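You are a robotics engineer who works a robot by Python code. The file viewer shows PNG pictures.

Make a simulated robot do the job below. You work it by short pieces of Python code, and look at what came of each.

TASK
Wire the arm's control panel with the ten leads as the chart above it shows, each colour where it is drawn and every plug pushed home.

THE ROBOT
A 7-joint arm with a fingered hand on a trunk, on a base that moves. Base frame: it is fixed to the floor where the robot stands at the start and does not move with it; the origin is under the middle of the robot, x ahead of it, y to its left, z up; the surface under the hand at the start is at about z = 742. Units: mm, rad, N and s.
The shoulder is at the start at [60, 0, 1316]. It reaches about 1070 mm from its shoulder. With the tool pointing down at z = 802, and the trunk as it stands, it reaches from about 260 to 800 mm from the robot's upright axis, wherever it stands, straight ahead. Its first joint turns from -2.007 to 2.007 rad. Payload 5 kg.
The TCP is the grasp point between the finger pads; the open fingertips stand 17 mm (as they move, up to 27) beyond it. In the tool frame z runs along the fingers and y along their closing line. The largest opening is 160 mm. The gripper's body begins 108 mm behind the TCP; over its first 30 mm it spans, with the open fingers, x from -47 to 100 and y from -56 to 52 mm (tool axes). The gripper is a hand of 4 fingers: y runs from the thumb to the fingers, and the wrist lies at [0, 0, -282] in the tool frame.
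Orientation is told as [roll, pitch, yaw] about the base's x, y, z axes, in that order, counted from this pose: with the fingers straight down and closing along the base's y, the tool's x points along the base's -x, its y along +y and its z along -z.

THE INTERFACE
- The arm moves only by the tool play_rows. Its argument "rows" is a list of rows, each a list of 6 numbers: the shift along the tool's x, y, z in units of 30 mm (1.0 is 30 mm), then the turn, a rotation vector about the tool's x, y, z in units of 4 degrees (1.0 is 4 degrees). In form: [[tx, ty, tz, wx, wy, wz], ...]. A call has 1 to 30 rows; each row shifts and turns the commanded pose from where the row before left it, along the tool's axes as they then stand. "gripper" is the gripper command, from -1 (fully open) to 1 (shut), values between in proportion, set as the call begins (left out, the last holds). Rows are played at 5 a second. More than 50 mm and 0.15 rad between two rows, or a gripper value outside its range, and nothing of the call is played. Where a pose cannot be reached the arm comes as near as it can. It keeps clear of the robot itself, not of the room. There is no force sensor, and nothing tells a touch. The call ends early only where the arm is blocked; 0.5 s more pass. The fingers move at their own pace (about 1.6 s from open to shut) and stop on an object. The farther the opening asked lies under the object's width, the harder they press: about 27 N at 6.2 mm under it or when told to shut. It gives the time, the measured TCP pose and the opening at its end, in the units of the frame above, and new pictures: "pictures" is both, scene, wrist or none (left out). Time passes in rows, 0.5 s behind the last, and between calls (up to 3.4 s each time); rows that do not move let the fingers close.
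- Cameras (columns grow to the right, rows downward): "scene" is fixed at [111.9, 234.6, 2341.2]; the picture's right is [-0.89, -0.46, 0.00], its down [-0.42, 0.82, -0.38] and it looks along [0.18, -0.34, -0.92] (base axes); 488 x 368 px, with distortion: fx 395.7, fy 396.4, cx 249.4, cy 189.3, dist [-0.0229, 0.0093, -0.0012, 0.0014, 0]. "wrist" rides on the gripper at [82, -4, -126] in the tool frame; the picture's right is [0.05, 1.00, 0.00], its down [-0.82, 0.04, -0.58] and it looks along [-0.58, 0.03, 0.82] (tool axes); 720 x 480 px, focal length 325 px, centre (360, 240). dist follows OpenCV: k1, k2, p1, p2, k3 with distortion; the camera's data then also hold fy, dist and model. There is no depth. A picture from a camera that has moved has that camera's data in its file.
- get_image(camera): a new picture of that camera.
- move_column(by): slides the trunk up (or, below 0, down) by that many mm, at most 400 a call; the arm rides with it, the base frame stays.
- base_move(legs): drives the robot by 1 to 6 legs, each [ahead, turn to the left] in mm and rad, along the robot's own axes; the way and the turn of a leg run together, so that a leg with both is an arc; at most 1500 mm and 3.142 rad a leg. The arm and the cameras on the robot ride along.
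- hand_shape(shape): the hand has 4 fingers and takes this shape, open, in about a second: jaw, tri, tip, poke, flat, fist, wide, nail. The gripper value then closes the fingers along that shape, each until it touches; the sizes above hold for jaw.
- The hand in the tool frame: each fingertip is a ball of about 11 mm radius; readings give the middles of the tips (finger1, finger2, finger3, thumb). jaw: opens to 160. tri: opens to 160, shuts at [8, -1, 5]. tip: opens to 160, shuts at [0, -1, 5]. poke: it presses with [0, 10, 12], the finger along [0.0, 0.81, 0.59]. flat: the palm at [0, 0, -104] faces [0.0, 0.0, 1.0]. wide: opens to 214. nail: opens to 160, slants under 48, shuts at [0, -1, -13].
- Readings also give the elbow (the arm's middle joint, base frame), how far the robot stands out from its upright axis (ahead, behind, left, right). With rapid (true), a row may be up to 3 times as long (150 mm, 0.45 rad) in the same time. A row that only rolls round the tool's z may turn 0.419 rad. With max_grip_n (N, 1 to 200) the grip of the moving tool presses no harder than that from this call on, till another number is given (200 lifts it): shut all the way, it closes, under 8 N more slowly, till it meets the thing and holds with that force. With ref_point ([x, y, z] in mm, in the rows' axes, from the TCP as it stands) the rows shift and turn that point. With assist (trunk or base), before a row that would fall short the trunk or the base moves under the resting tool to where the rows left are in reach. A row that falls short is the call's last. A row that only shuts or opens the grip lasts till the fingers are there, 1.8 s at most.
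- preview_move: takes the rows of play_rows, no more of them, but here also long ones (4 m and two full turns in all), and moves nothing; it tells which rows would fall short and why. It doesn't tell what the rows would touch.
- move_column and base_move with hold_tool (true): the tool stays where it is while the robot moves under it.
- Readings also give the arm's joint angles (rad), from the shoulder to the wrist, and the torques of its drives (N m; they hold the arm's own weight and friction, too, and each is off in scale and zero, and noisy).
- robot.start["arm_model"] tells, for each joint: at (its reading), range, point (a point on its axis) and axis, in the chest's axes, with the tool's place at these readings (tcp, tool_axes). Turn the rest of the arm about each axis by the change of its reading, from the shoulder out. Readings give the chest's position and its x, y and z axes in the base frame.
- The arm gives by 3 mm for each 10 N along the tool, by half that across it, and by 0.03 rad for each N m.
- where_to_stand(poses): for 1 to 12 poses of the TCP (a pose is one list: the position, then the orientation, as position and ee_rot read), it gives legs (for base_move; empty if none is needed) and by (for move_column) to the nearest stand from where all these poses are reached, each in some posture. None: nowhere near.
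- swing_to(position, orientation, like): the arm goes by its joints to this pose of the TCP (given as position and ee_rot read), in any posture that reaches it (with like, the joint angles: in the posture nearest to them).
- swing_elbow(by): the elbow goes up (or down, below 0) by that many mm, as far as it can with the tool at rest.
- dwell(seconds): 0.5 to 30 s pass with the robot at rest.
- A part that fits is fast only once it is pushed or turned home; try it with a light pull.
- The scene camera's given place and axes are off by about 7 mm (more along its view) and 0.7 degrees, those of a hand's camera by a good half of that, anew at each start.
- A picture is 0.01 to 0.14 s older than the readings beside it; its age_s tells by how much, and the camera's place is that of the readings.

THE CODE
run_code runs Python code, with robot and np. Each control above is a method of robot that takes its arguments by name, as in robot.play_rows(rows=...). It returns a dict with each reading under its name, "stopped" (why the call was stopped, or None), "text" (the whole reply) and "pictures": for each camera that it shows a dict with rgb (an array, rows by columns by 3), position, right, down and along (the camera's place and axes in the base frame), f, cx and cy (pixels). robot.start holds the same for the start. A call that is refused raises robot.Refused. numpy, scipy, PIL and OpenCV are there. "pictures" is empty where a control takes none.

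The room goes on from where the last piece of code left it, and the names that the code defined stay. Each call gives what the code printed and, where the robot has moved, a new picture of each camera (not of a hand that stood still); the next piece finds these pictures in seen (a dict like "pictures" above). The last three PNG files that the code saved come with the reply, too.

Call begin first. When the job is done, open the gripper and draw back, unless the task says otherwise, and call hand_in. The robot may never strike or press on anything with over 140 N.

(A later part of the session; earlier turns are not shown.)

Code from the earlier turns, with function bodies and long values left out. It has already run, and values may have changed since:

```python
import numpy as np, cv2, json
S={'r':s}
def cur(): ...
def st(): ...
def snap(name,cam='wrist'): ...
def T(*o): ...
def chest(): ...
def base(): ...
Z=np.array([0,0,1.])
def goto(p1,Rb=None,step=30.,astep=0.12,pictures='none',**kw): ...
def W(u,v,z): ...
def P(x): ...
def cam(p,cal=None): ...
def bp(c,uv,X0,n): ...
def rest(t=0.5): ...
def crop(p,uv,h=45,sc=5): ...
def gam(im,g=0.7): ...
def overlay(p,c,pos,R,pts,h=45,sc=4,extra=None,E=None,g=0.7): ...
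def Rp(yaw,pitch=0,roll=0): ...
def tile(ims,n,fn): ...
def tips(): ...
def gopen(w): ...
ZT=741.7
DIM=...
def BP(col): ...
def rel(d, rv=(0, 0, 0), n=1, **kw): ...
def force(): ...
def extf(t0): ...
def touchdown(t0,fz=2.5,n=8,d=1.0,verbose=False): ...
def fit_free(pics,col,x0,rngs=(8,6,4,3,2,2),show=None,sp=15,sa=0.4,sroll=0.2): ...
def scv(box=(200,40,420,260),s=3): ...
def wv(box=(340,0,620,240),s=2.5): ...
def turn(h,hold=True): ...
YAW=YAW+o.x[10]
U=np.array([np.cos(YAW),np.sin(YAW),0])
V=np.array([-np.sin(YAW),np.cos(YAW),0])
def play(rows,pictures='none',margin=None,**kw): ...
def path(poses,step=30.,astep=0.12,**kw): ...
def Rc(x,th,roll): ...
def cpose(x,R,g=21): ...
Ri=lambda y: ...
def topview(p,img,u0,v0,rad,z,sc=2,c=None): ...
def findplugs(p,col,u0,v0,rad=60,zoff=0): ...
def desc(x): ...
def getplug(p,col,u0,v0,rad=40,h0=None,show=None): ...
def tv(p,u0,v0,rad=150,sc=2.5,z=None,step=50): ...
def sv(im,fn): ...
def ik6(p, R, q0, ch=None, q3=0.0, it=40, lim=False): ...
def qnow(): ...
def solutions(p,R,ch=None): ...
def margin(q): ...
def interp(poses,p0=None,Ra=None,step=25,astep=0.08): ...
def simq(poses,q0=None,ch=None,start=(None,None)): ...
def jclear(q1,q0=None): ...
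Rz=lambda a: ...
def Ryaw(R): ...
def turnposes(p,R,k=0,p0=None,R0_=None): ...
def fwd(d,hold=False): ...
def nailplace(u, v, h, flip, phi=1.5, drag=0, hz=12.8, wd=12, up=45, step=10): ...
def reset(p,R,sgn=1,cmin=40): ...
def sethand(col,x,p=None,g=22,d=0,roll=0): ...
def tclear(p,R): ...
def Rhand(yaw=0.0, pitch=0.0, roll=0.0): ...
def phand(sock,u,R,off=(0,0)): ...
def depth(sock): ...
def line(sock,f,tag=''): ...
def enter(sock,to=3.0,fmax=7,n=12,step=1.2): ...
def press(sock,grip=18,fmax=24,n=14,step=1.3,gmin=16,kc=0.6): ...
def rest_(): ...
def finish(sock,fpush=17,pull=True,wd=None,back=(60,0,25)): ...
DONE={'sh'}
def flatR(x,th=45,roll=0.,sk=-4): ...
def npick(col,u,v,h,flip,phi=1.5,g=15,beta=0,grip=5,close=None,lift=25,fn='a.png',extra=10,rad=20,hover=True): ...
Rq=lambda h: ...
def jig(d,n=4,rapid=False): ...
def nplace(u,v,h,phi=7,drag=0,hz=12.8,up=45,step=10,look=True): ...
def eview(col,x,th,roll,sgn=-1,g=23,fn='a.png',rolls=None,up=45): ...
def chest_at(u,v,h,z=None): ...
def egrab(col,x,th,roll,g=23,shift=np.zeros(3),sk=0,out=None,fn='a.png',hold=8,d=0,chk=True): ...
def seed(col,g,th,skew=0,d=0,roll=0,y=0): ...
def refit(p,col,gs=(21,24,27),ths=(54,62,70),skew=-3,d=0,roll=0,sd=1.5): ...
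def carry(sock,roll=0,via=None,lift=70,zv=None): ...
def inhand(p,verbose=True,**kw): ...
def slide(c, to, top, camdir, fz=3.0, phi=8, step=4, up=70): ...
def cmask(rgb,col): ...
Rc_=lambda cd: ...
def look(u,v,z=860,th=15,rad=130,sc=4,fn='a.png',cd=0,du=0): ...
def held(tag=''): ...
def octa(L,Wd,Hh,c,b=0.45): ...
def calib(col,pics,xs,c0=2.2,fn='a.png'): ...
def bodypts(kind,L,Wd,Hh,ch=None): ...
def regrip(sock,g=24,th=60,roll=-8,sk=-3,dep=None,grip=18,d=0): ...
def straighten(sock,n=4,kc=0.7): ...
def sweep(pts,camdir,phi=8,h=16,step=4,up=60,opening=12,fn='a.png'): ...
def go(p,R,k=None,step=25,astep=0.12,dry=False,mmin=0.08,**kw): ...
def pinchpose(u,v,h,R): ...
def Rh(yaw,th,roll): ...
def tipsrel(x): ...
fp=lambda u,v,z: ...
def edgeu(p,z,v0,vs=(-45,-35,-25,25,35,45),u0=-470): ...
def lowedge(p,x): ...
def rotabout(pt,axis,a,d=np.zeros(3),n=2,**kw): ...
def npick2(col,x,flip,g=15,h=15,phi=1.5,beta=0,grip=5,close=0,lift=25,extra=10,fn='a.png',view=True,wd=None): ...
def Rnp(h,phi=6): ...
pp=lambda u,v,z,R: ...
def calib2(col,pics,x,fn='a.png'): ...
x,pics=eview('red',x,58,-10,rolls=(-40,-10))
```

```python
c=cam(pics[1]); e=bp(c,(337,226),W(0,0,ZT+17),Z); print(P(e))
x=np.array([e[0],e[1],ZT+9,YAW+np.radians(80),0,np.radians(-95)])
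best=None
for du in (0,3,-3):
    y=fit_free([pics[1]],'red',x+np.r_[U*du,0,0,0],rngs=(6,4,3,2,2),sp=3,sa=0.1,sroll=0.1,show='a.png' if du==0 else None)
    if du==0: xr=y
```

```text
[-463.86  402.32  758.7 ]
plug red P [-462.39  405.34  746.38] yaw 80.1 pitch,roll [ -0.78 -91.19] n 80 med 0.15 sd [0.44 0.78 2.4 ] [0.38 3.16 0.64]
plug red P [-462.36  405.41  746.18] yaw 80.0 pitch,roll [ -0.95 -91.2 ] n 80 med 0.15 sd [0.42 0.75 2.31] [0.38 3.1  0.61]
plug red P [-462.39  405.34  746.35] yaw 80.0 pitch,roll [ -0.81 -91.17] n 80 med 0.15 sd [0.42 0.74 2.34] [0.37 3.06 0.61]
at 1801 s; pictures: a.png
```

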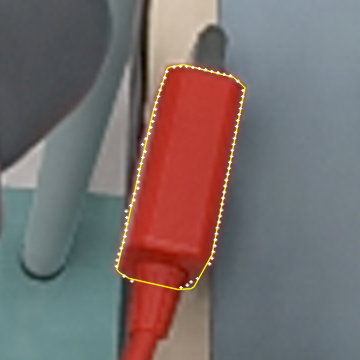

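```python
def tgrab(col,x,th,roll,g=20,h=11.5,wd=None,hold=10,fn='a.png',sk=0,up=30):
    # pinch a plug that stands on its side, across its thickness
    wd=DIM[col][3] if wd is None else wd; x0=x.copy(); x0[4:]=0; x0[2]=ZT+h; x0[3]+=np.radians(sk); R=Rc(x0,th,roll); y=x0.copy(); y[3]=x[3]; pg=cpose(y,R,g)
    play([[0]*6]*2,gripper=gopen(wd+16),max_grip_n=3)
    goto(pg+Z*30,R,15); goto(pg+Z*14,R,10); rest(); t0=force()[1]; goto(pg+Z*5,R,4); f=extf(t0)
    if np.linalg.norm(f)>6: rel(Z*15); raise RuntimeError('touch %s'%f)
    goto(pg,R,2); rest(); p=snap('e2'); f=extf(t0); print('tips',(tips()[:,2]-ZT).round(1),f.round(1))
    ims=[overlay(p,cam(p),x[:3],Rp(*x[3:6]),BP(col),h=60)]
    if np.linalg.norm(f)>7: rel(Z*15); sv(ims[0],fn); raise RuntimeError('touch %s'%f)
    sethand(col,x,p,g,0,x[5])
    play([[0]*6],gripper=gopen(wd+6),max_grip_n=3)
    r=play([[0]*6]*3,gripper=1,max_grip_n=3); ims.append(gam(crop(snap('e3'),(355,205),60,4))); print(r['opening'],r['fingertips'],extf(t0).round(1))
    rel(Z*6,n=2); play([[0]*6]*2,gripper=1,max_grip_n=hold); rel(Z*up,n=3); rest(); p=snap('h0')
    print(S['r']['opening'],S['r']['fingertips']); ims.append(gam(crop(p,(355,205),60,4))); tile(ims,3,fn)
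d=xr[:3]-c[0]; xr[:3]=c[0]+d*(ZT+9-c[0][2])/d[2]
tgrab('red',xr,58,-10,g=20,h=11.5,hold=12)
```

```text
tips [72.1 15.7 22.1  5.3] [ 1.   1.6 -1.9]
8.9 [[29.6, 113.1, -7.7], [-0.2, 13.7, 5.9], [-29.6, 116.6, -7.2], [-0.2, -18.3, 4.1]] [-0.2  0.2 -0.3]
9.8 [[29.6, 97.9, 4.3], [0.2, 12.9, 4.8], [-30.1, 96.9, 3.9], [0.2, -16.3, 4.1]]
at 1812 s; pictures: scene, wrist, a.png
```

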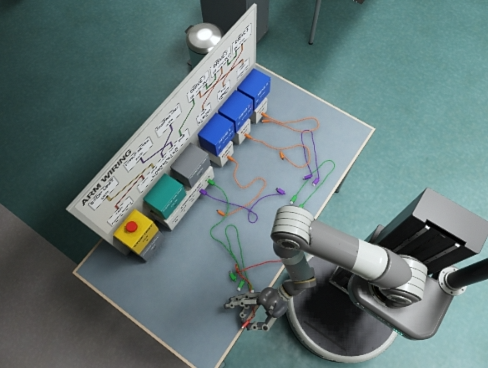

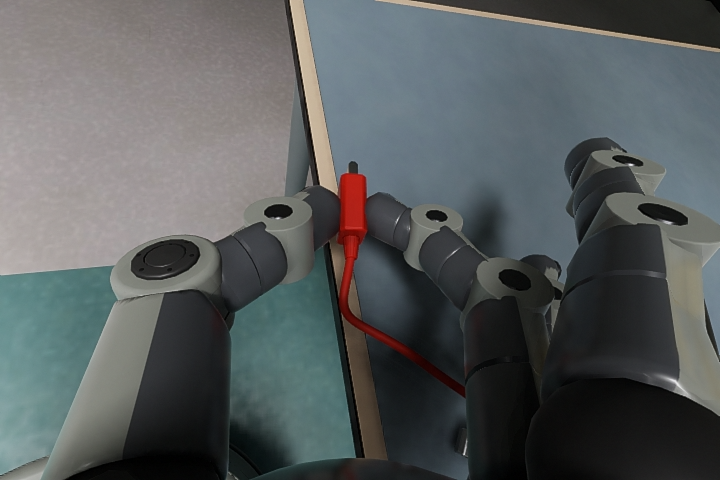

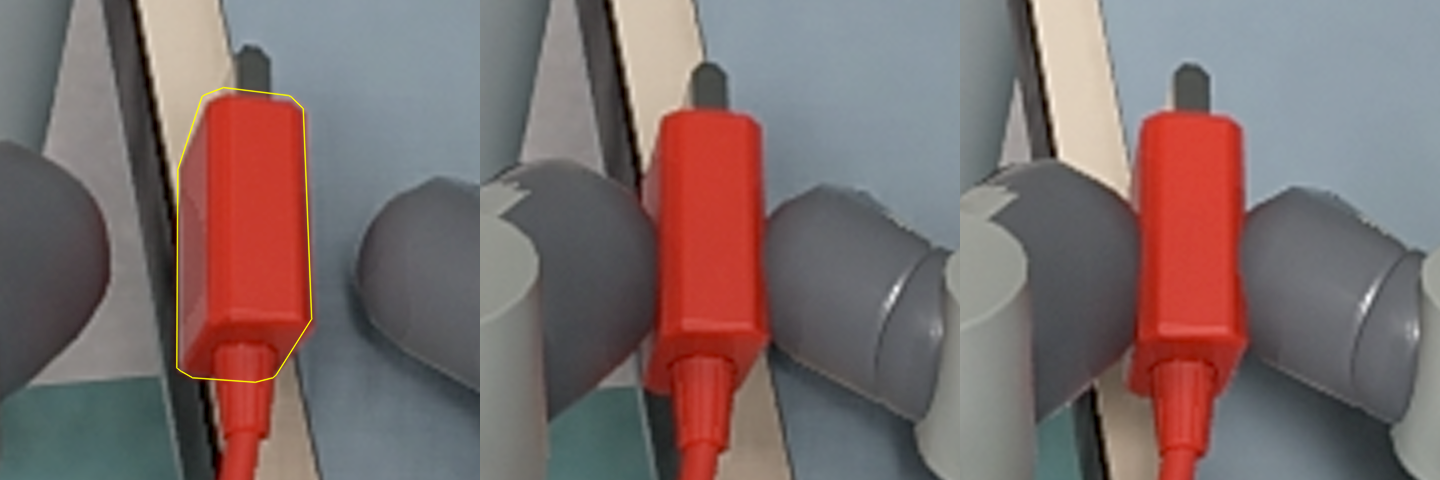

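```python
BOX=(150,170,310,368)
R=Rh(100,58,-10); ims=[]
for (u,v,z) in ((-380,480,90),(-340,560,110),(-330,620,130)):
    goto(W(u,v,ZT+z),R,10); ims.append(scv(BOX,4)); held()
tile(ims,3,'a.png')
```

```text
opening 9.8 z 831
 opening 8.7 z 854
 opening 8.7 z 871
at 1820 s; pictures: scene, wrist, a.png
```

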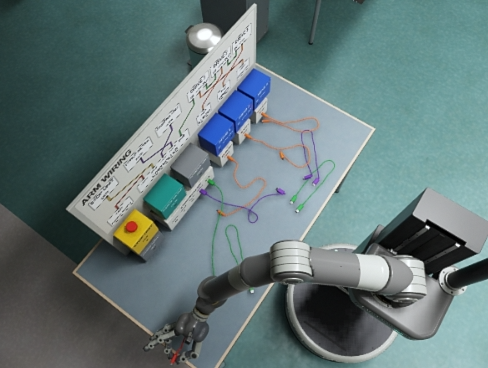

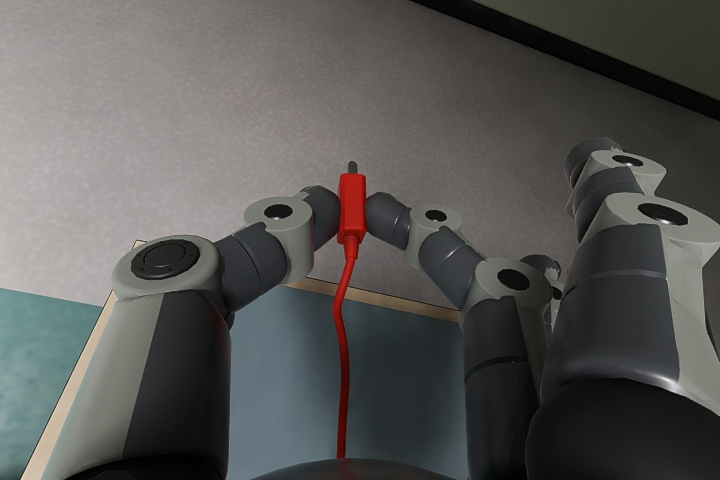

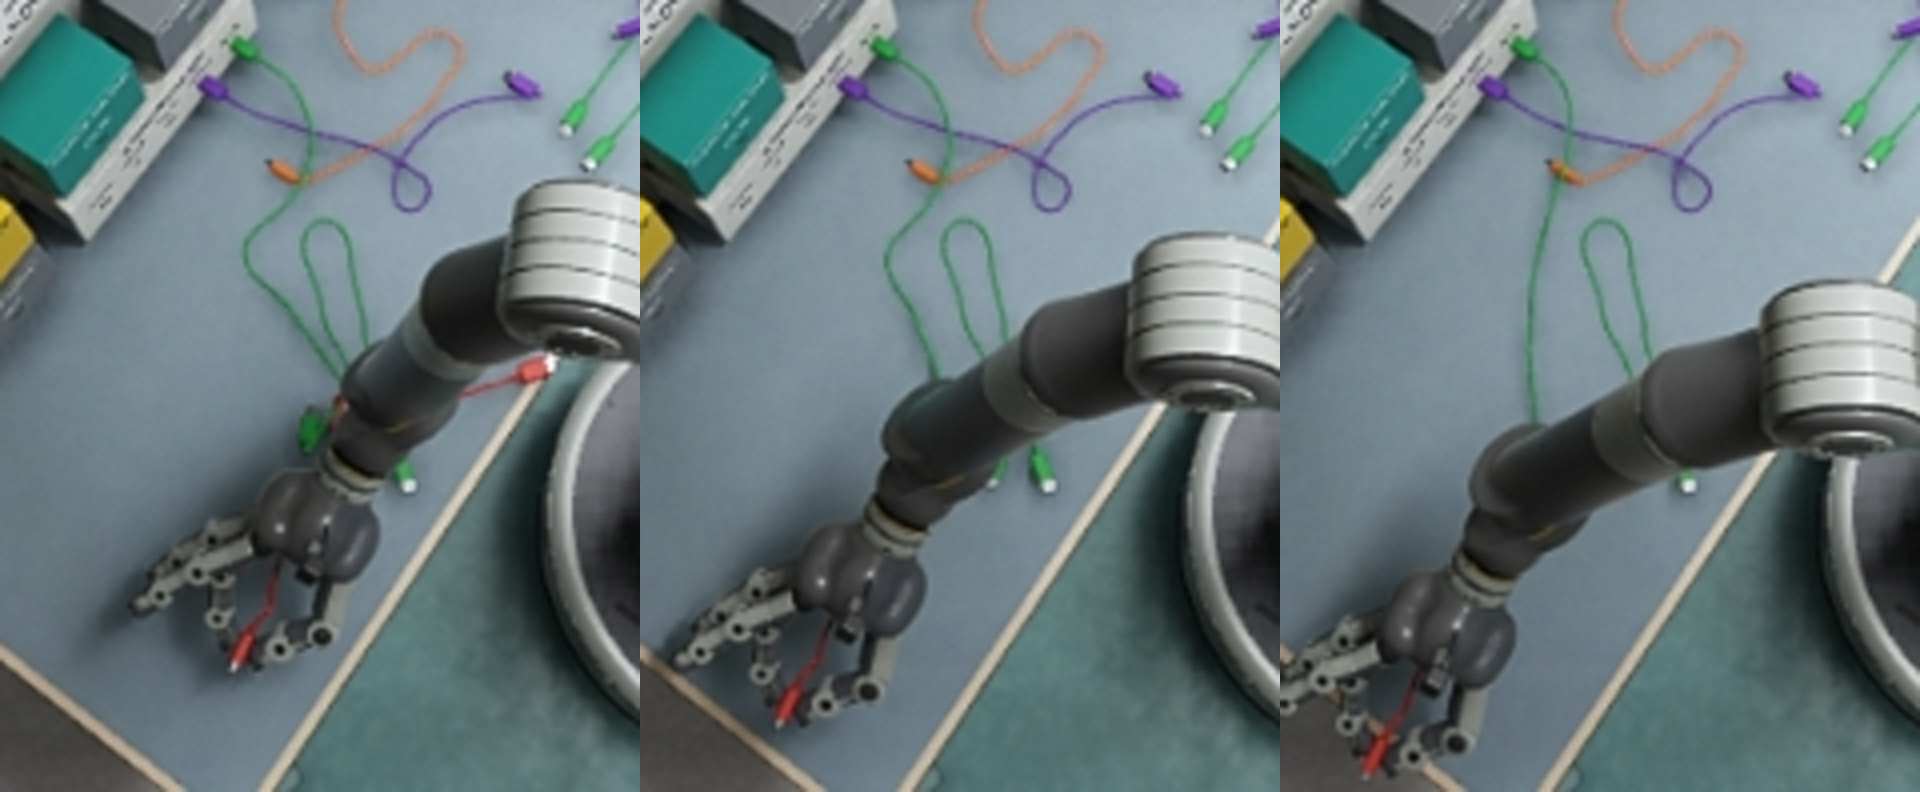

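```python
def pullsteps(d,n,fmax=4.5,box=BOX,every=3):
    ims=[]; dd=d/np.linalg.norm(d); out=[]
    for i in range(n):
        rel(d,n=2); J,t=force(); out.append((J,t))
        if i%every==every-1: ims.append(np.vstack([cv2.resize(scv(box,3),(480,594)),wv((200,140,520,480),1.5)]))
        if len(out)>=2:
            f=np.linalg.lstsq(J,out[-2][1]-t,rcond=None)[0]; fs=np.linalg.lstsq(J,out[max(0,len(out)-4)][1]-t,rcond=None)[0]
            print(i,P(cur()[0]).round(),'df %.1f  df3 %.1f'%(-f@dd,-fs@dd),S['r']['opening'],S['r']['fingertips'][1])
            if -fs@dd>fmax: break
    ims.append(np.vstack([cv2.resize(scv(box,3),(480,594)),wv((200,140,520,480),1.5)])); tile(ims[-4:],len(ims[-4:]),'a.png')
goto(cur()[0],Rh(112,58,-10)); pullsteps(-5.5*U+13*V+4*Z,9)
```

```text
1 [-341.  644.  879.] df -0.2  df3 -0.2 8.7 [0.2, 13.3, 6.5]
2 [-347.  657.  883.] df -0.2  df3 -0.4 8.7 [0.2, 13.3, 6.5]
3 [-353.  670.  888.] df 1.2  df3 0.8 8.7 [0.2, 13.3, 6.5]
4 [-359.  684.  892.] df -0.3  df3 0.7 8.7 [0.2, 13.3, 6.5]
5 [-363.  696.  894.] df -0.4  df3 0.6 8.7 [0.2, 13.3, 6.5]
6 [-368.  709.  898.] df 0.5  df3 -0.2 8.6 [0.2, 13.3, 6.5]
7 [-374.  722.  903.] df 0.8  df3 0.9 8.6 [0.2, 13.3, 6.5]
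8 [-379.  735.  908.] df 2.4  df3 3.6 8.7 [0.2, 13.3, 6.5]
at 1829 s; pictures: scene, wrist, a.png
```

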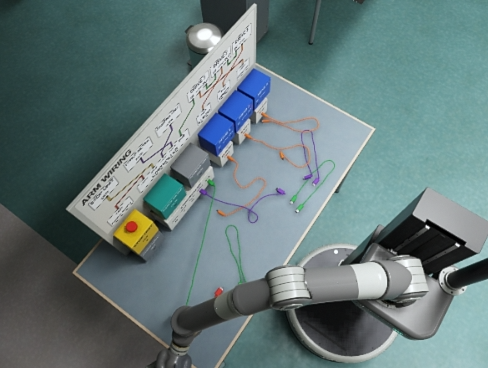

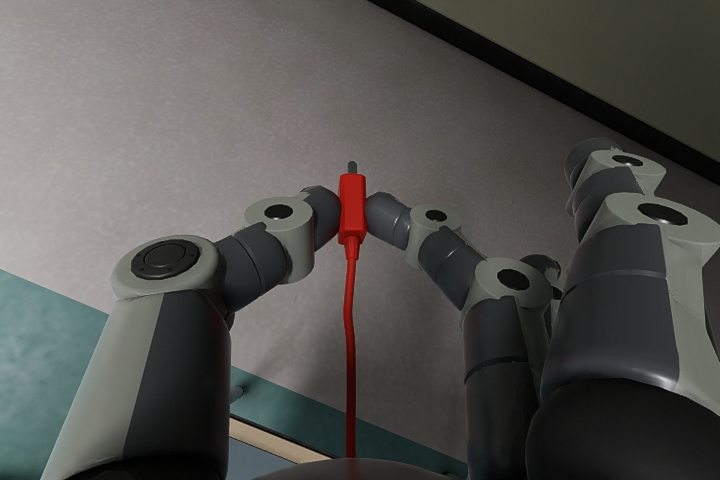

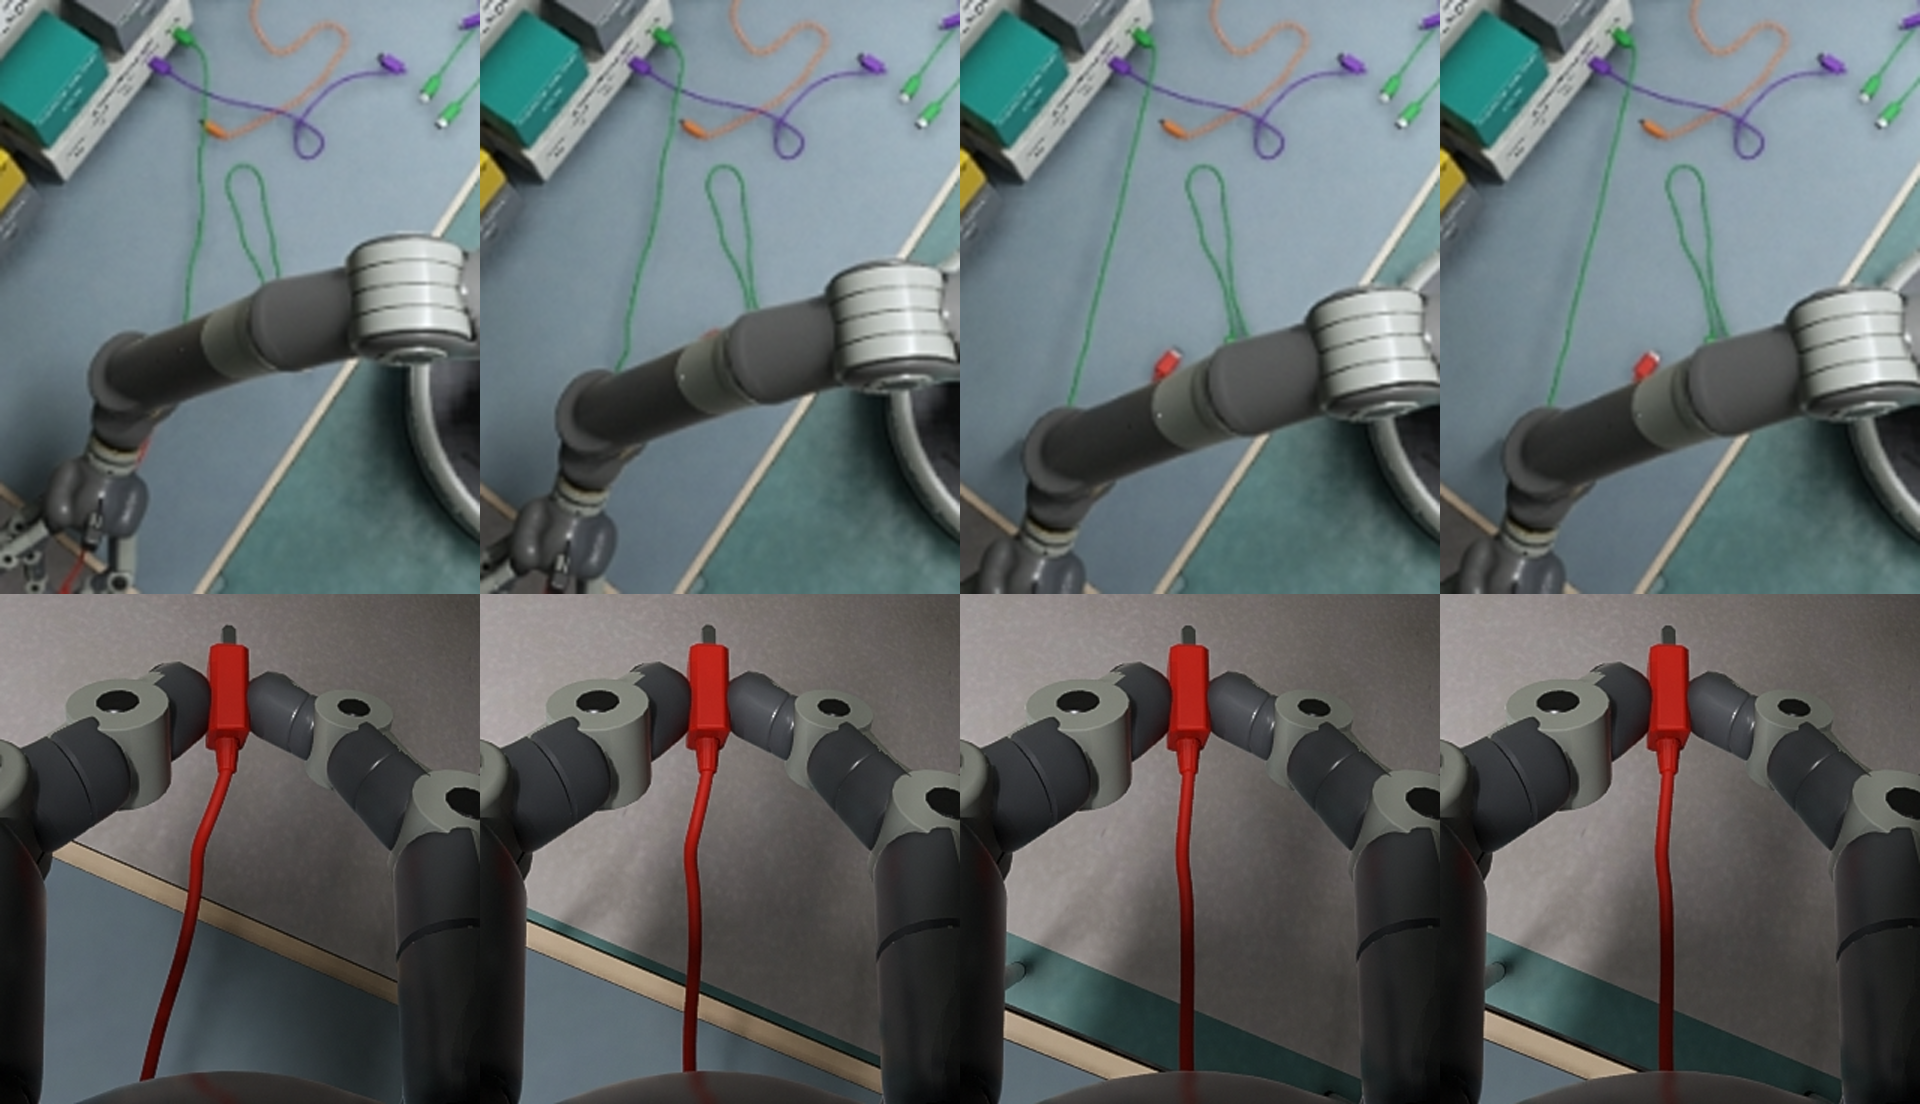

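```python
dd=-0.41*U+0.9*V+0.14*Z; J,tb=force(); ims=[]
for i in range(8):
    rel(dd*5); f=-extf(tb)@dd; print(i,P(cur()[0]).round(),round(f,1),S['r']['opening'])
    if f>4.5 or f<-2.5: break
tile([cv2.resize(scv(BOX,3),(480,594)),cv2.resize(wv((200,84,520,480),1.5),(480,594))],2,'a.png')
```

```text
0 [-381.  738.  909.] 1.6 8.7
1 [-381.  743.  908.] 1.9 8.7
2 [-383.  747.  910.] 2.3 8.9
3 [-388.  754.  911.] -3.9 8.7
at 1833 s; pictures: scene, wrist, a.png
```

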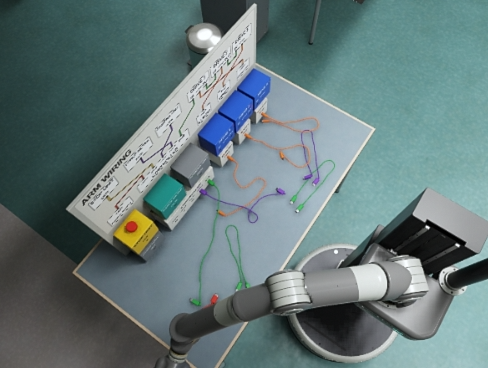

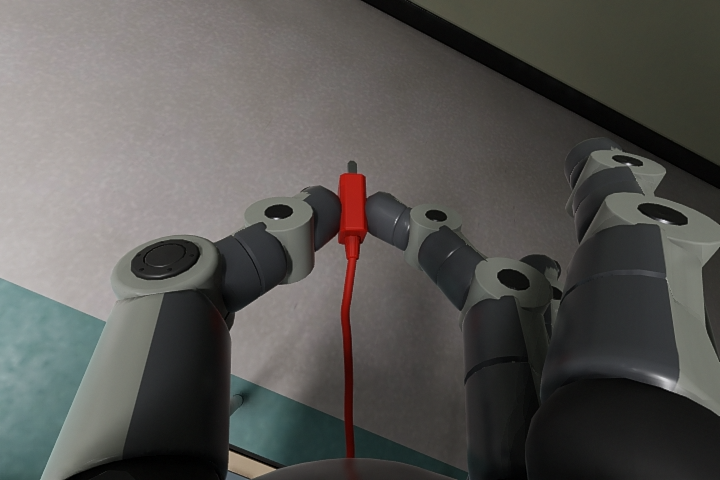

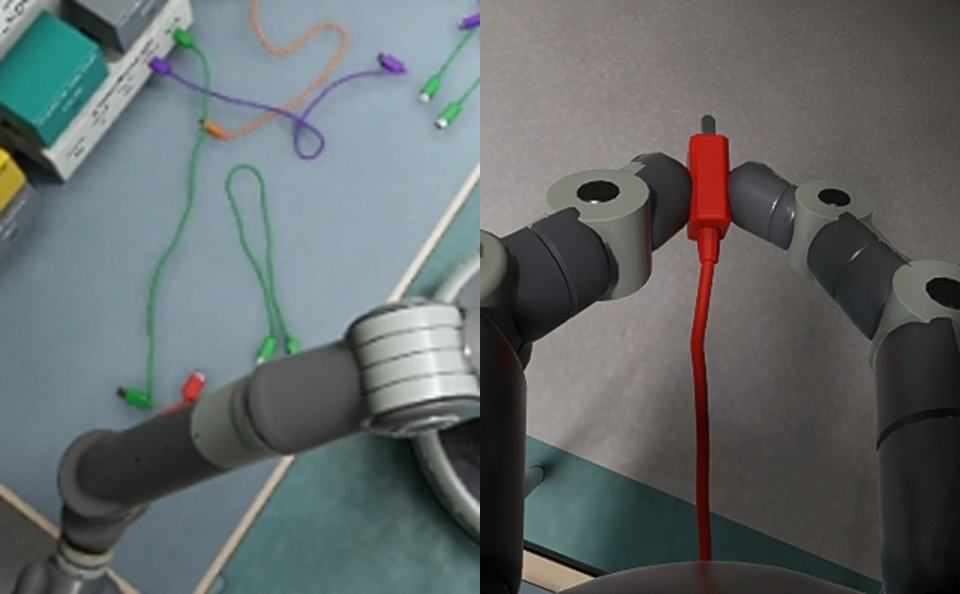

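```python
R=Rh(90,58,-10); goto(W(-370,600,ZT+330),R,20); goto(W(-370,520,ZT+480),R,20); rest(1); held(); st()
tile([cv2.resize(scv(BOX,3),(480,594)),cv2.resize(wv((200,84,520,480),1.5),(480,594))],2,'a.png')
```

```text
opening 9.4 z 1223
pos [288.3, 282.3, 1222.9] rot [0.38, 0.99, -1.434] open 9.4 q [1.019, 0.15, 0.019, 1.976, -1.557, -0.81, 2.864] t 1839.0
at 1839 s; pictures: scene, wrist, a.png
```

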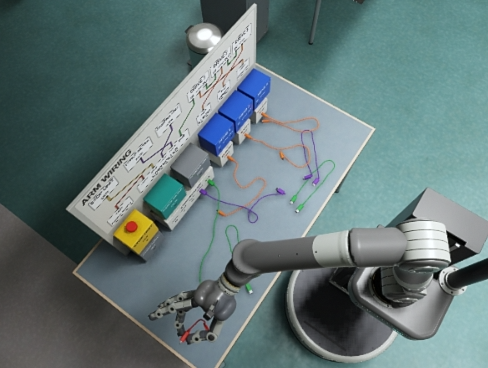

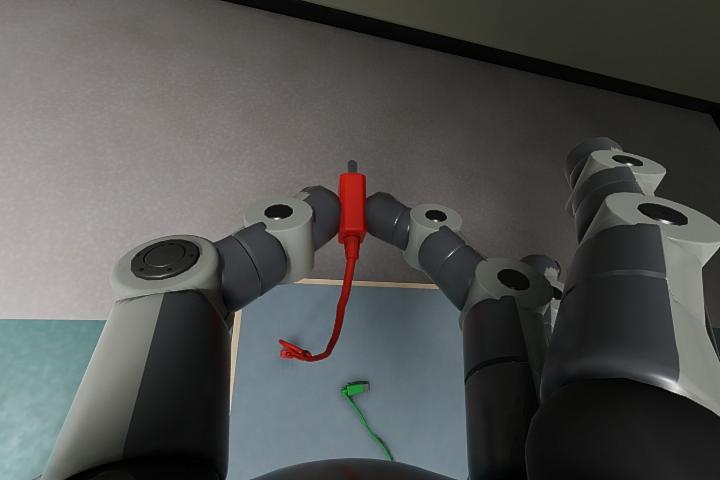

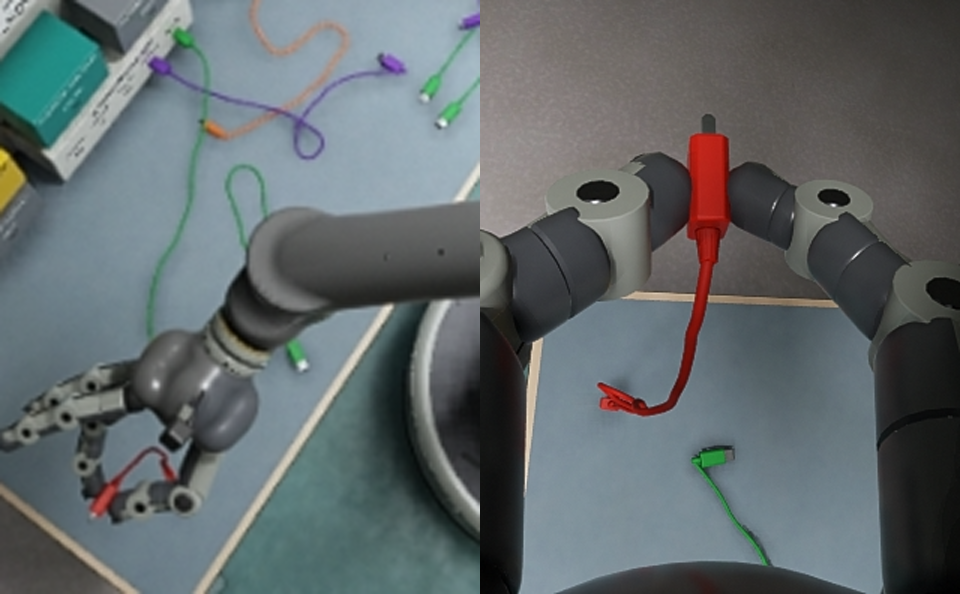

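```python
print(chest()[0], S['r'].get('elbow'))
p1=W(-170,450,ZT+540); R1=Rh(0,58,-10); go(p1,R1,dry=True)
for (v,h) in ((200,90),(450,90),(450,0),(450,-90)):
    ch=chest_at(-793,v,h); print(v,h,[(q.round(2),round(margin(q),2)) for q in solutions(p1,R1,ch) if q[5]<0])
ch=chest_at(-793,450,-90)
for (u,v,z,h,r) in ((-380,500,540,-60,-30),(-440,400,350,-90,-40),(-455,250,150,-90,-40),(-457,100,12,-90,-10),(-457,100,12,-90,40)):
    print(u,v,z,[(q.round(2),round(margin(q),2)) for q in solutions(W(u,v,ZT+z),Rh(h,58,r),ch) if q[5]<0])
```

```text
[-202.7 -199.3 1164.1] [-107.4, -101.1, 1539.2]
0 -90 {'q': array([ 0.71,  0.46,  0.  ,  1.38, -3.93, -1.16,  6.34]), 'margin': np.float64(-3.34), 'q6min': np.float64(0.04), 'err': np.float64(0.002)}
1 270 {'q': array([ 0.7 ,  0.46,  0.  ,  1.38, -1.42, -5.13,  2.57]), 'margin': np.float64(-2.26), 'q6min': np.float64(0.92), 'err': np.float64(0.823)}
200 90 [(array([ 1.04,  0.09,  0.  ,  1.89,  2.12, -0.75, -0.06]), np.float64(0.4))]
450 90 [(array([ 1.63, -0.07,  0.  ,  2.07,  2.4 , -0.18, -0.92]), np.float64(0.25))]
450 0 [(array([-0.12, -0.23,  0.  ,  2.22,  2.13, -0.34, -0.48]), np.float64(0.08))]
450 -90 [(array([-1.84, -0.04,  0.  ,  2.04,  2.06, -0.48, -0.28]), np.float64(0.12))]
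-380 500 540 [(array([-2.35,  0.28,  0.  ,  1.71, -3.12, -2.4 ,  0.96]), np.float64(-0.39))]
-440 400 350 [(array([-2.07,  0.57,  0.  ,  1.87, -2.96, -2.22,  1.15]), np.float64(-0.11))]
-455 250 150 [(array([-1.79,  0.91,  0.  ,  2.  ,  2.75, -1.6 ,  1.06]), np.float64(0.11))]
-457 100 12 [(array([-1.44,  1.13,  0.  ,  2.08,  1.92, -1.21,  1.74]), np.float64(0.49))]
-457 100 12 [(array([-1.38,  1.23,  0.  ,  2.32,  1.4 , -1.6 , -3.11]), np.float64(-0.11))]
at 1839 s; pictures: none, as the robot has not moved
```

```python
ch=chest_at(-793,450,-90)
for dv in (350,450,550,650):
    print(dv,[(r,[(round(margin(q),2),q[[4,6]].round(1).tolist()) for q in solutions(W(-462,450-dv,ZT+12),Rh(-90,58,r),ch) if q[5]<0][:1]) for r in (-10,5,25,40,55)])
ps=[(W(-300,560,ZT+330),Rh(80,58,-10)),(W(-200,540,ZT+200),Rh(40,58,-10)),(W(-130,500,ZT+200),Rh(0,58,-10))]
for i in range(1,4): print(simq(ps[:i]))
for (v,h) in ((200,90),(450,90),(450,0),(450,-90)):
    ch=chest_at(-793,v,h); print(v,h,[(q.round(2),round(margin(q),2)) for q in solutions(*ps[-1],ch) if q[5]<0])
print(robot.start['arm_model'])
```

```text
350 [(-10, [(np.float64(0.48), [1.9, 1.8])]), (5, [(np.float64(0.37), [1.7, 2.2])]), (25, [(np.float64(0.24), [1.5, 2.8])]), (40, [(np.float64(-0.09), [1.4, -3.1])]), (55, [(np.float64(0.24), [1.4, -2.7])])]
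450 [(-10, [(np.float64(0.54), [1.7, 1.7])]), (5, [(np.float64(0.44), [1.5, 2.1])]), (25, [(np.float64(0.34), [1.2, 2.6])]), (40, [(np.float64(-0.03), [1.1, 3.0])]), (55, [(np.float64(0.13), [1.1, -2.9])])]
550 [(-10, [(np.float64(0.68), [1.5, 1.5])]), (5, [(np.float64(0.57), [1.3, 1.9])]), (25, [(np.float64(0.48), [1.0, 2.5])]), (40, [(np.float64(0.17), [0.9, 2.8])]), (55, [(np.float64(-0.1), [0.8, -3.1])])]
650 [(-10, [(np.float64(0.87), [1.4, 1.4])]), (5, [(np.float64(0.77), [1.2, 1.7])]), (25, [(np.float64(0.68), [0.8, 2.3])]), (40, [(np.float64(0.33), [0.6, 2.7])]), (55, [(np.float64(-0.02), [0.5, 3.0])])]
{'q': array([ 0.96,  0.5 ,  0.01,  1.93, -1.01, -0.63,  2.27]), 'margin': np.float64(0.22), 'q6min': np.float64(0.63), 'err': np.float64(0.0)}
{'q': array([ 0.79,  0.81,  0.  ,  1.79,  0.62, -0.61,  1.22]), 'margin': np.float64(0.22), 'q6min': np.float64(0.53), 'err': np.float64(0.0)}
{'q': array([ 0.7 ,  1.03,  0.  ,  1.31,  1.92, -0.99,  0.61]), 'margin': np.float64(0.22), 'q6min': np.float64(0.53), 'err': np.float64(0.0)}
200 90 [(array([ 0.99,  0.76,  0.  ,  1.91,  1.3 , -0.86,  1.07]), np.float64(0.66))]
450 90 [(array([ 1.51,  0.66,  0.  ,  2.17,  0.54, -0.85,  1.44]), np.float64(0.4))]
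450 0 [(array([-0.24,  0.6 ,  0.  ,  2.33,  0.76, -0.99,  1.48]), np.float64(0.24))]
450 -90 [(array([-1.92,  0.68,  0.  ,  2.1 ,  0.93, -0.86,  1.29]), np.float64(0.03))]
{'at': [0.25604, 0.4372, -1.09834, 1.68756, -0.03316, 1.50814, 2.83302], 'range': [[-1.95477, 1.95477], [-0.31416, 2.70526], [-2.56563, 2.56563], [0.03491, 2.56563], [-2.86234, 2.86234], [-2.86234, 2.86234], [-3.00197, 3.00197]], 'point': [[60.0, 0.1, -99.9], [60.0, 0.1, 0.1], [107.5, -12.4, 105.2], [225.3, -79.6, 342.9], [257.8, -207.3, 340.3], [291.1, -460.4, 260.9], [291.1, -460.5, 190.9]], 'axis': [[0.0, -0.0001, -1.0], [0.2533, 0.9674, 0.0], [0.4096, -0.1072, 0.9059], [0.8956, 0.2359, -0.377], [0.1244, -0.9468, -0.2969], [0.8251, -0.2631, -0.5], [0.0001, -0.0003, -1.0]], 'slides': [False, False, False, False, False, False, False], 'tcp': [291.1, -460.5, -20.8], 'tool_axes': [[-1.0, -0.0001, -0.0001], [-0.0001, 1.0, -0.0003], [0.0001, -0.0003, -1.0]]}
at 1839 s; pictures: none, as the robot has not moved
```

```python
ps=[(W(-300,570,ZT+330),Rh(80,58,-10)),(W(-200,550,ZT+200),Rh(40,58,-10)),(W(-130,480,ZT+200),Rh(0,58,-10))]
path(ps,step=18); held(); st()
fwd(440-P(np.r_[base()[:2],0])[1],hold=True); turn(0); turn(-90); held(); st()
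```

```text
opening 9.4 z 942
pos [521.8, 214.4, 942.0] rot [0.382, 0.987, -2.995] open 9.4 q [0.028, 1.595, -1.412, 1.384, 0.782, 0.564, 1.939] t 1847.6
base [-794.53  445.32] 89.5 None []
base [-795.03  440.71] 1.4 None []
base [-792.92  437.66] -90.6 None []
 opening 8.3 z 941
pos [525.1, 216.1, 941.4] rot [0.384, 0.991, -2.999] open 8.3 q [-1.401, 0.789, 0.578, 2.098, 1.002, -1.121, 1.019] t 1883.6
at 1884 s; pictures: scene, wrist
```

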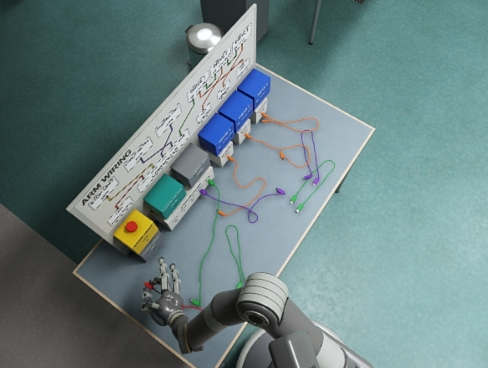

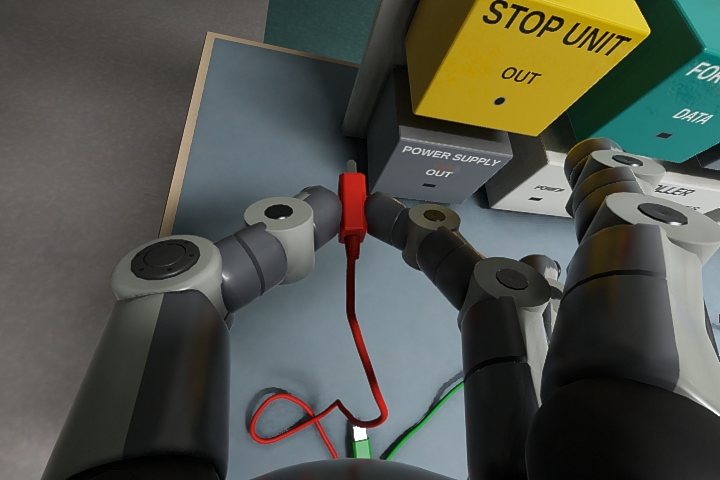

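```python
goto(W(-170,520,ZT+260),Rh(-10,58,-10),15)
turn(-45); fwd(-85,hold=True); turn(-90); fwd(-400,hold=True); held(); st(); print(S['r']['text'][-600:])
```

```text
base [-794.66  440.15] -45.3 None []
base [-854.97  498.86] -45.3 None []
base [-855.6   502.91] -89.6 None []
base [-855.28  902.09] -89.9 None []
 opening 8.2 z 1002
pos [486.4, 254.1, 1001.8] rot [0.381, 0.986, 3.104] open 8.2 q [-0.658, 0.716, 0.527, 1.906, 0.251, -0.497, 0.983] t 1910.3
1910.3
position: [486.4, 254.1, 1001.8]
ee_rot: [0.381, 0.986, 3.104]
opening: 8.2
shape: tip
fingertips: [[29.6, 97.9, 4.3], [0.2, 13.1, 6.4], [-30.1, 96.9, 3.9], [0.1, -16.0, 4.3]]
joint angles: [-0.658, 0.716, 0.527, 1.906, 0.251, -0.497, 0.983]
joint torques: [0.93, -23.7, 5.53, -9.57, -0.15, -1.66, 0.01]
elbow: [7.8, 434.2, 1431.2]
trunk travel left (down, up): [-773.0, 217.0]
robot x, y, heading: [-141.3, 725.9, -1.7]
stands out: [496.0, 302.0, 712.0, 345.0]
chest position: [-141.3, 725.0, 1164.0]
chest axes: [[-0.1296, -0.9916, 0.0004], [0.9916, -0.1296, -0.0002], [0.0003, 0.0003, 1.0]]
at 1910 s; pictures: scene, wrist
```

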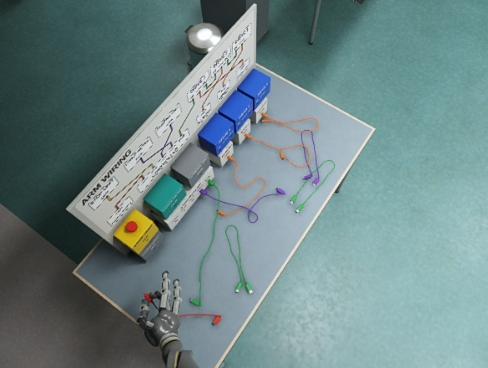

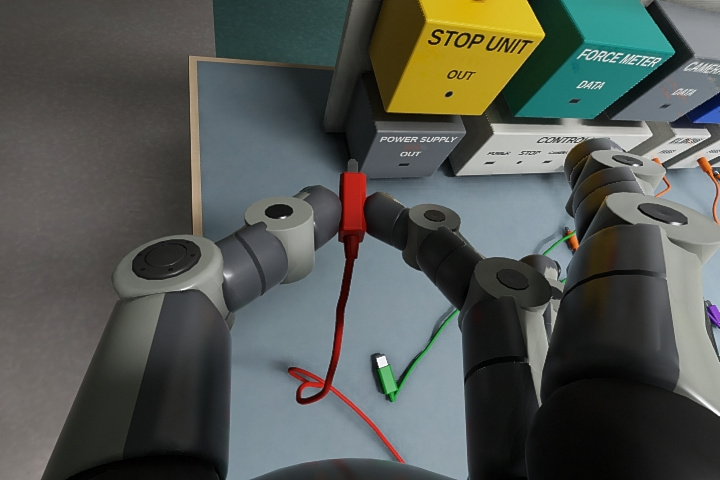

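```python
ps=[(W(-200,540,ZT+480),Rh(-50,58,-10)),(W(-150,530,ZT+470),Rh(-80,58,-10)),(W(-330,540,ZT+300),Rh(-110,58,-25)),(W(-450,520,ZT+160),Rh(-100,58,-35)),(W(-460,430,ZT+80),Rh(-85,58,-35)),(W(-458,380,ZT+13),Rh(-88,58,-8))]
for dz in (0,150):
    cp,cR=chest(); ch=(cp+Z*dz,cR); q0=ik6(*cur(),qnow(),ch,q3=qnow()[2],it=60)[0]
    for i in range(1,len(ps)+1): print(dz,i,simq(ps[:i],q0=q0,ch=ch))
```

```text
0 1 {'q': array([-1.24,  0.37,  0.2 ,  1.68,  2.05, -0.96,  0.19]), 'margin': np.float64(0.63), 'q6min': np.float64(0.5), 'err': np.float64(0.0)}
0 2 {'q': array([-1.43,  0.85,  0.1 ,  0.92,  2.54, -1.71,  0.41]), 'margin': np.float64(0.32), 'q6min': np.float64(0.5), 'err': np.float64(0.0)}
0 3 {'q': array([-1.4 ,  0.96,  0.03,  1.2 ,  2.94, -2.1 ,  0.95]), 'margin': np.float64(-0.08), 'q6min': np.float64(0.5), 'err': np.float64(0.0)}
0 4 {'q': array([-1.37,  0.98,  0.01,  1.7 ,  2.57, -1.64,  0.92]), 'margin': np.float64(-0.08), 'q6min': np.float64(0.5), 'err': np.float64(0.0)}
0 5 {'q': array([-1.23,  1.1 ,  0.01,  1.78,  2.04, -1.39,  0.97]), 'margin': np.float64(-0.08), 'q6min': np.float64(0.5), 'err': np.float64(0.0)}
0 6 {'q': array([-1.09,  1.17,  0.  ,  1.79,  1.63, -1.15,  1.48]), 'margin': np.float64(-0.08), 'q6min': np.float64(0.5), 'err': np.float64(0.0)}
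150 1 {'q': array([-1.24,  0.57,  0.2 ,  1.81,  1.7 , -0.95,  0.63]), 'margin': np.float64(0.65), 'q6min': np.float64(0.79), 'err': np.float64(0.0)}
150 2 {'q': array([-1.42,  0.97,  0.1 ,  1.08,  2.4 , -1.54,  0.61]), 'margin': np.float64(0.46), 'q6min': np.float64(0.79), 'err': np.float64(0.0)}
150 3 {'q': array([-1.4 ,  1.22,  0.03,  1.12,  2.86, -1.94,  1.  ]), 'margin': np.float64(0.01), 'q6min': np.float64(0.79), 'err': np.float64(0.0)}
150 4 {'q': array([-1.37,  1.32,  0.01,  1.48,  2.51, -1.57,  1.  ]), 'margin': np.float64(0.01), 'q6min': np.float64(0.79), 'err': np.float64(0.0)}
150 5 {'q': array([-1.23,  1.47,  0.01,  1.48,  2.01, -1.38,  1.05]), 'margin': np.float64(0.01), 'q6min': np.float64(0.79), 'err': np.float64(0.0)}
150 6 {'q': array([-1.09,  1.55,  0.  ,  1.46,  1.61, -1.16,  1.53]), 'margin': np.float64(0.01), 'q6min': np.float64(0.79), 'err': np.float64(0.0)}
at 1910 s; pictures: none, as the robot has not moved
```

```python
ps=[(W(-200,530,ZT+490),Rh(-50,58,-10)),(W(-130,520,ZT+480),Rh(-70,58,-10))]
path(ps,step=15); rest(1); i0=cv2.resize(wv((160,120,560,480),1.5),(600,540))
goto(W(-160,520,ZT+400),Rh(-75,58,-15),12); i1=cv2.resize(wv((160,120,560,480),1.5),(600,540)); held(); tile([i0,i1],2,'a.png')
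```

```text
opening 8.2 z 1142
at 1918 s; pictures: scene, wrist, a.png
```

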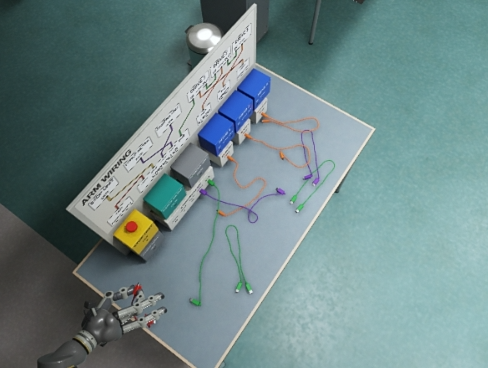

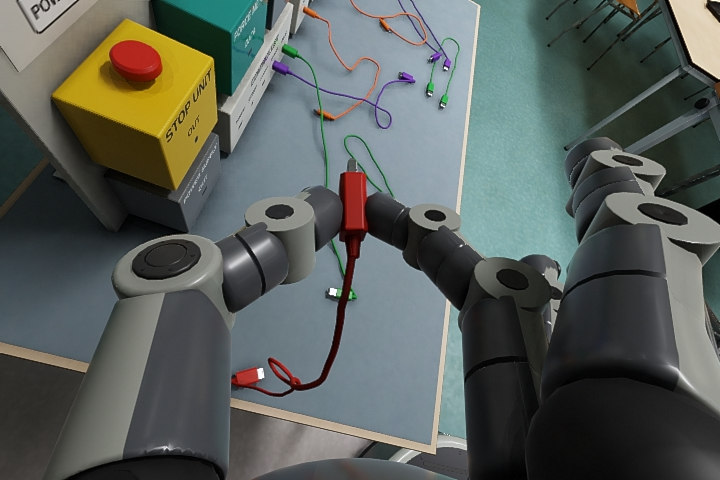

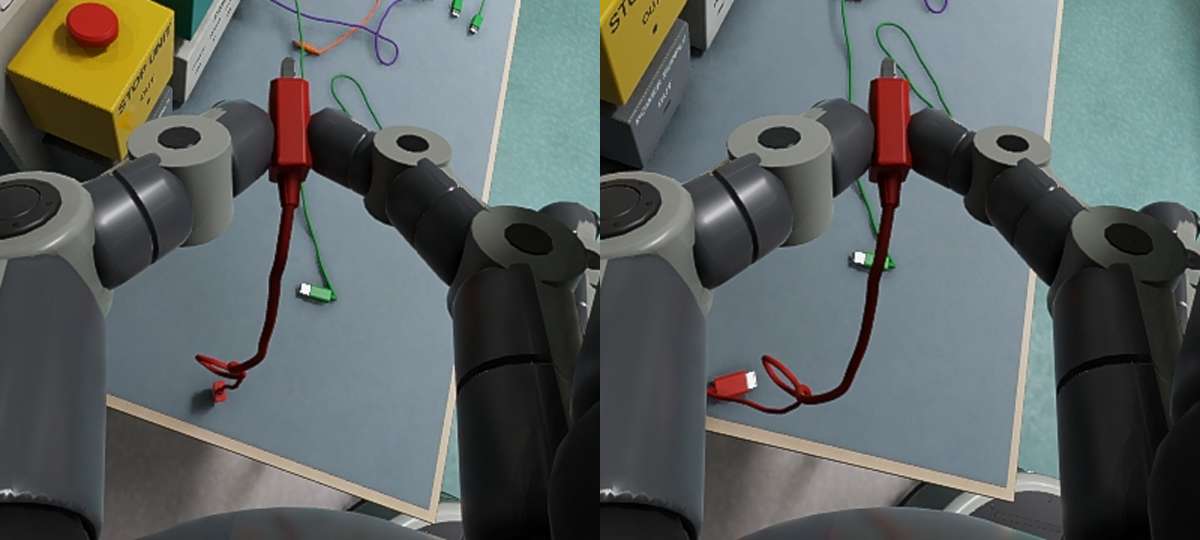

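```python
ps=[(W(-310,490,ZT+300),Rh(-90,58,-20)),(W(-440,480,ZT+180),Rh(-92,58,-30))]
path(ps,step=12); i0=wv((160,120,560,480),1.5)
path([(W(-462,440,ZT+95),Rh(-85,58,-35))],step=10); i1=wv((160,120,560,480),1.5); held(); tile([i0,i1],2,'a.png')
```

```text
opening 8.2 z 838
at 1928 s; pictures: scene, wrist, a.png
```

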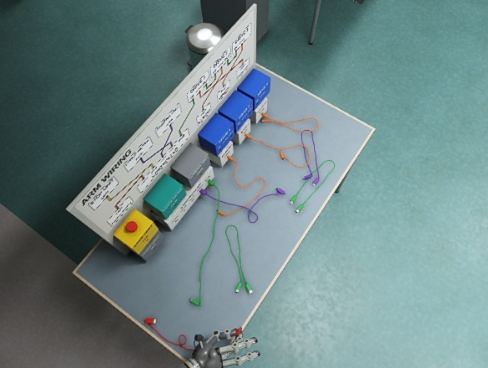

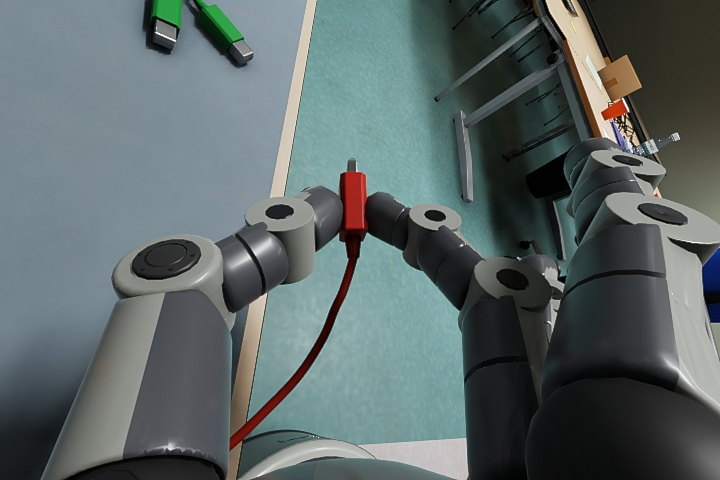

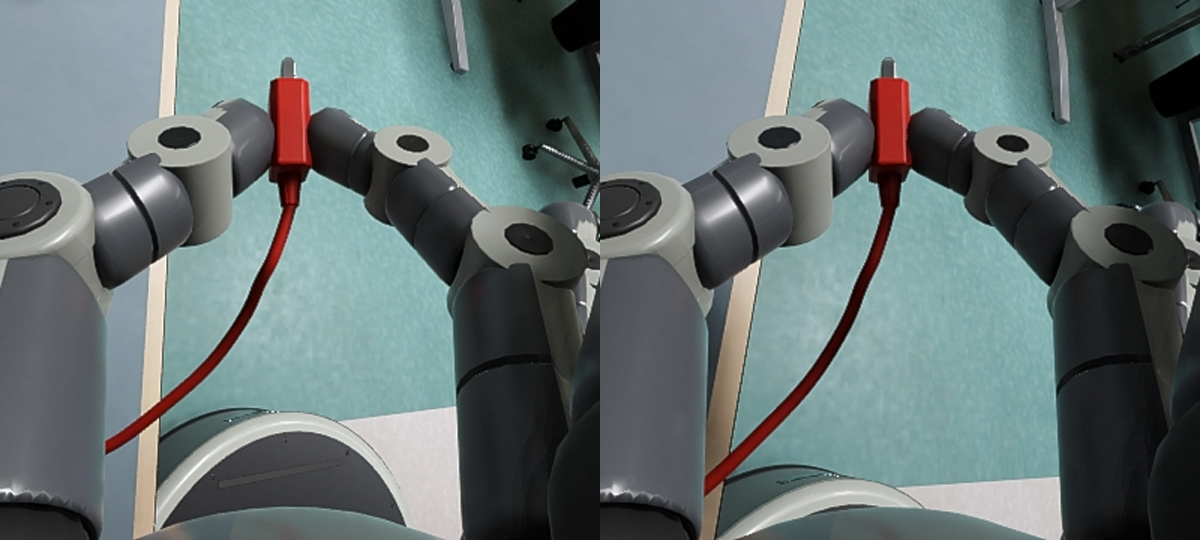

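```python
R=Rh(-55,58,-15); goto(pinchpose(-465,400,45,R),R,8); i0=wv((200,120,520,420),1.5)
R=Rh(-88,58,-2); goto(pinchpose(-458,385,24,R),R,8); rest(); t0=force()[1]; goto(pinchpose(-457,378,16,R),R,3)
ok=touchdown(t0,fz=2.0,n=6); print(ok,(tips()[:,2]-ZT).round(1),extf(t0).round(1),P(tips()[[1,3]].mean(0))); i1=wv((200,120,520,420),1.5)
for w in (15,20,26): play([[0]*6],gripper=gopen(w))
i2=wv((200,120,520,420),1.5); tile([i0,i1,i2],3,'a.png')
```

```text
True [47.1 15.6 -3.4 15.4] [-0.6  0.1  3.2] [-454.33  377.2   757.18]
at 1937 s; pictures: scene, wrist, a.png
```

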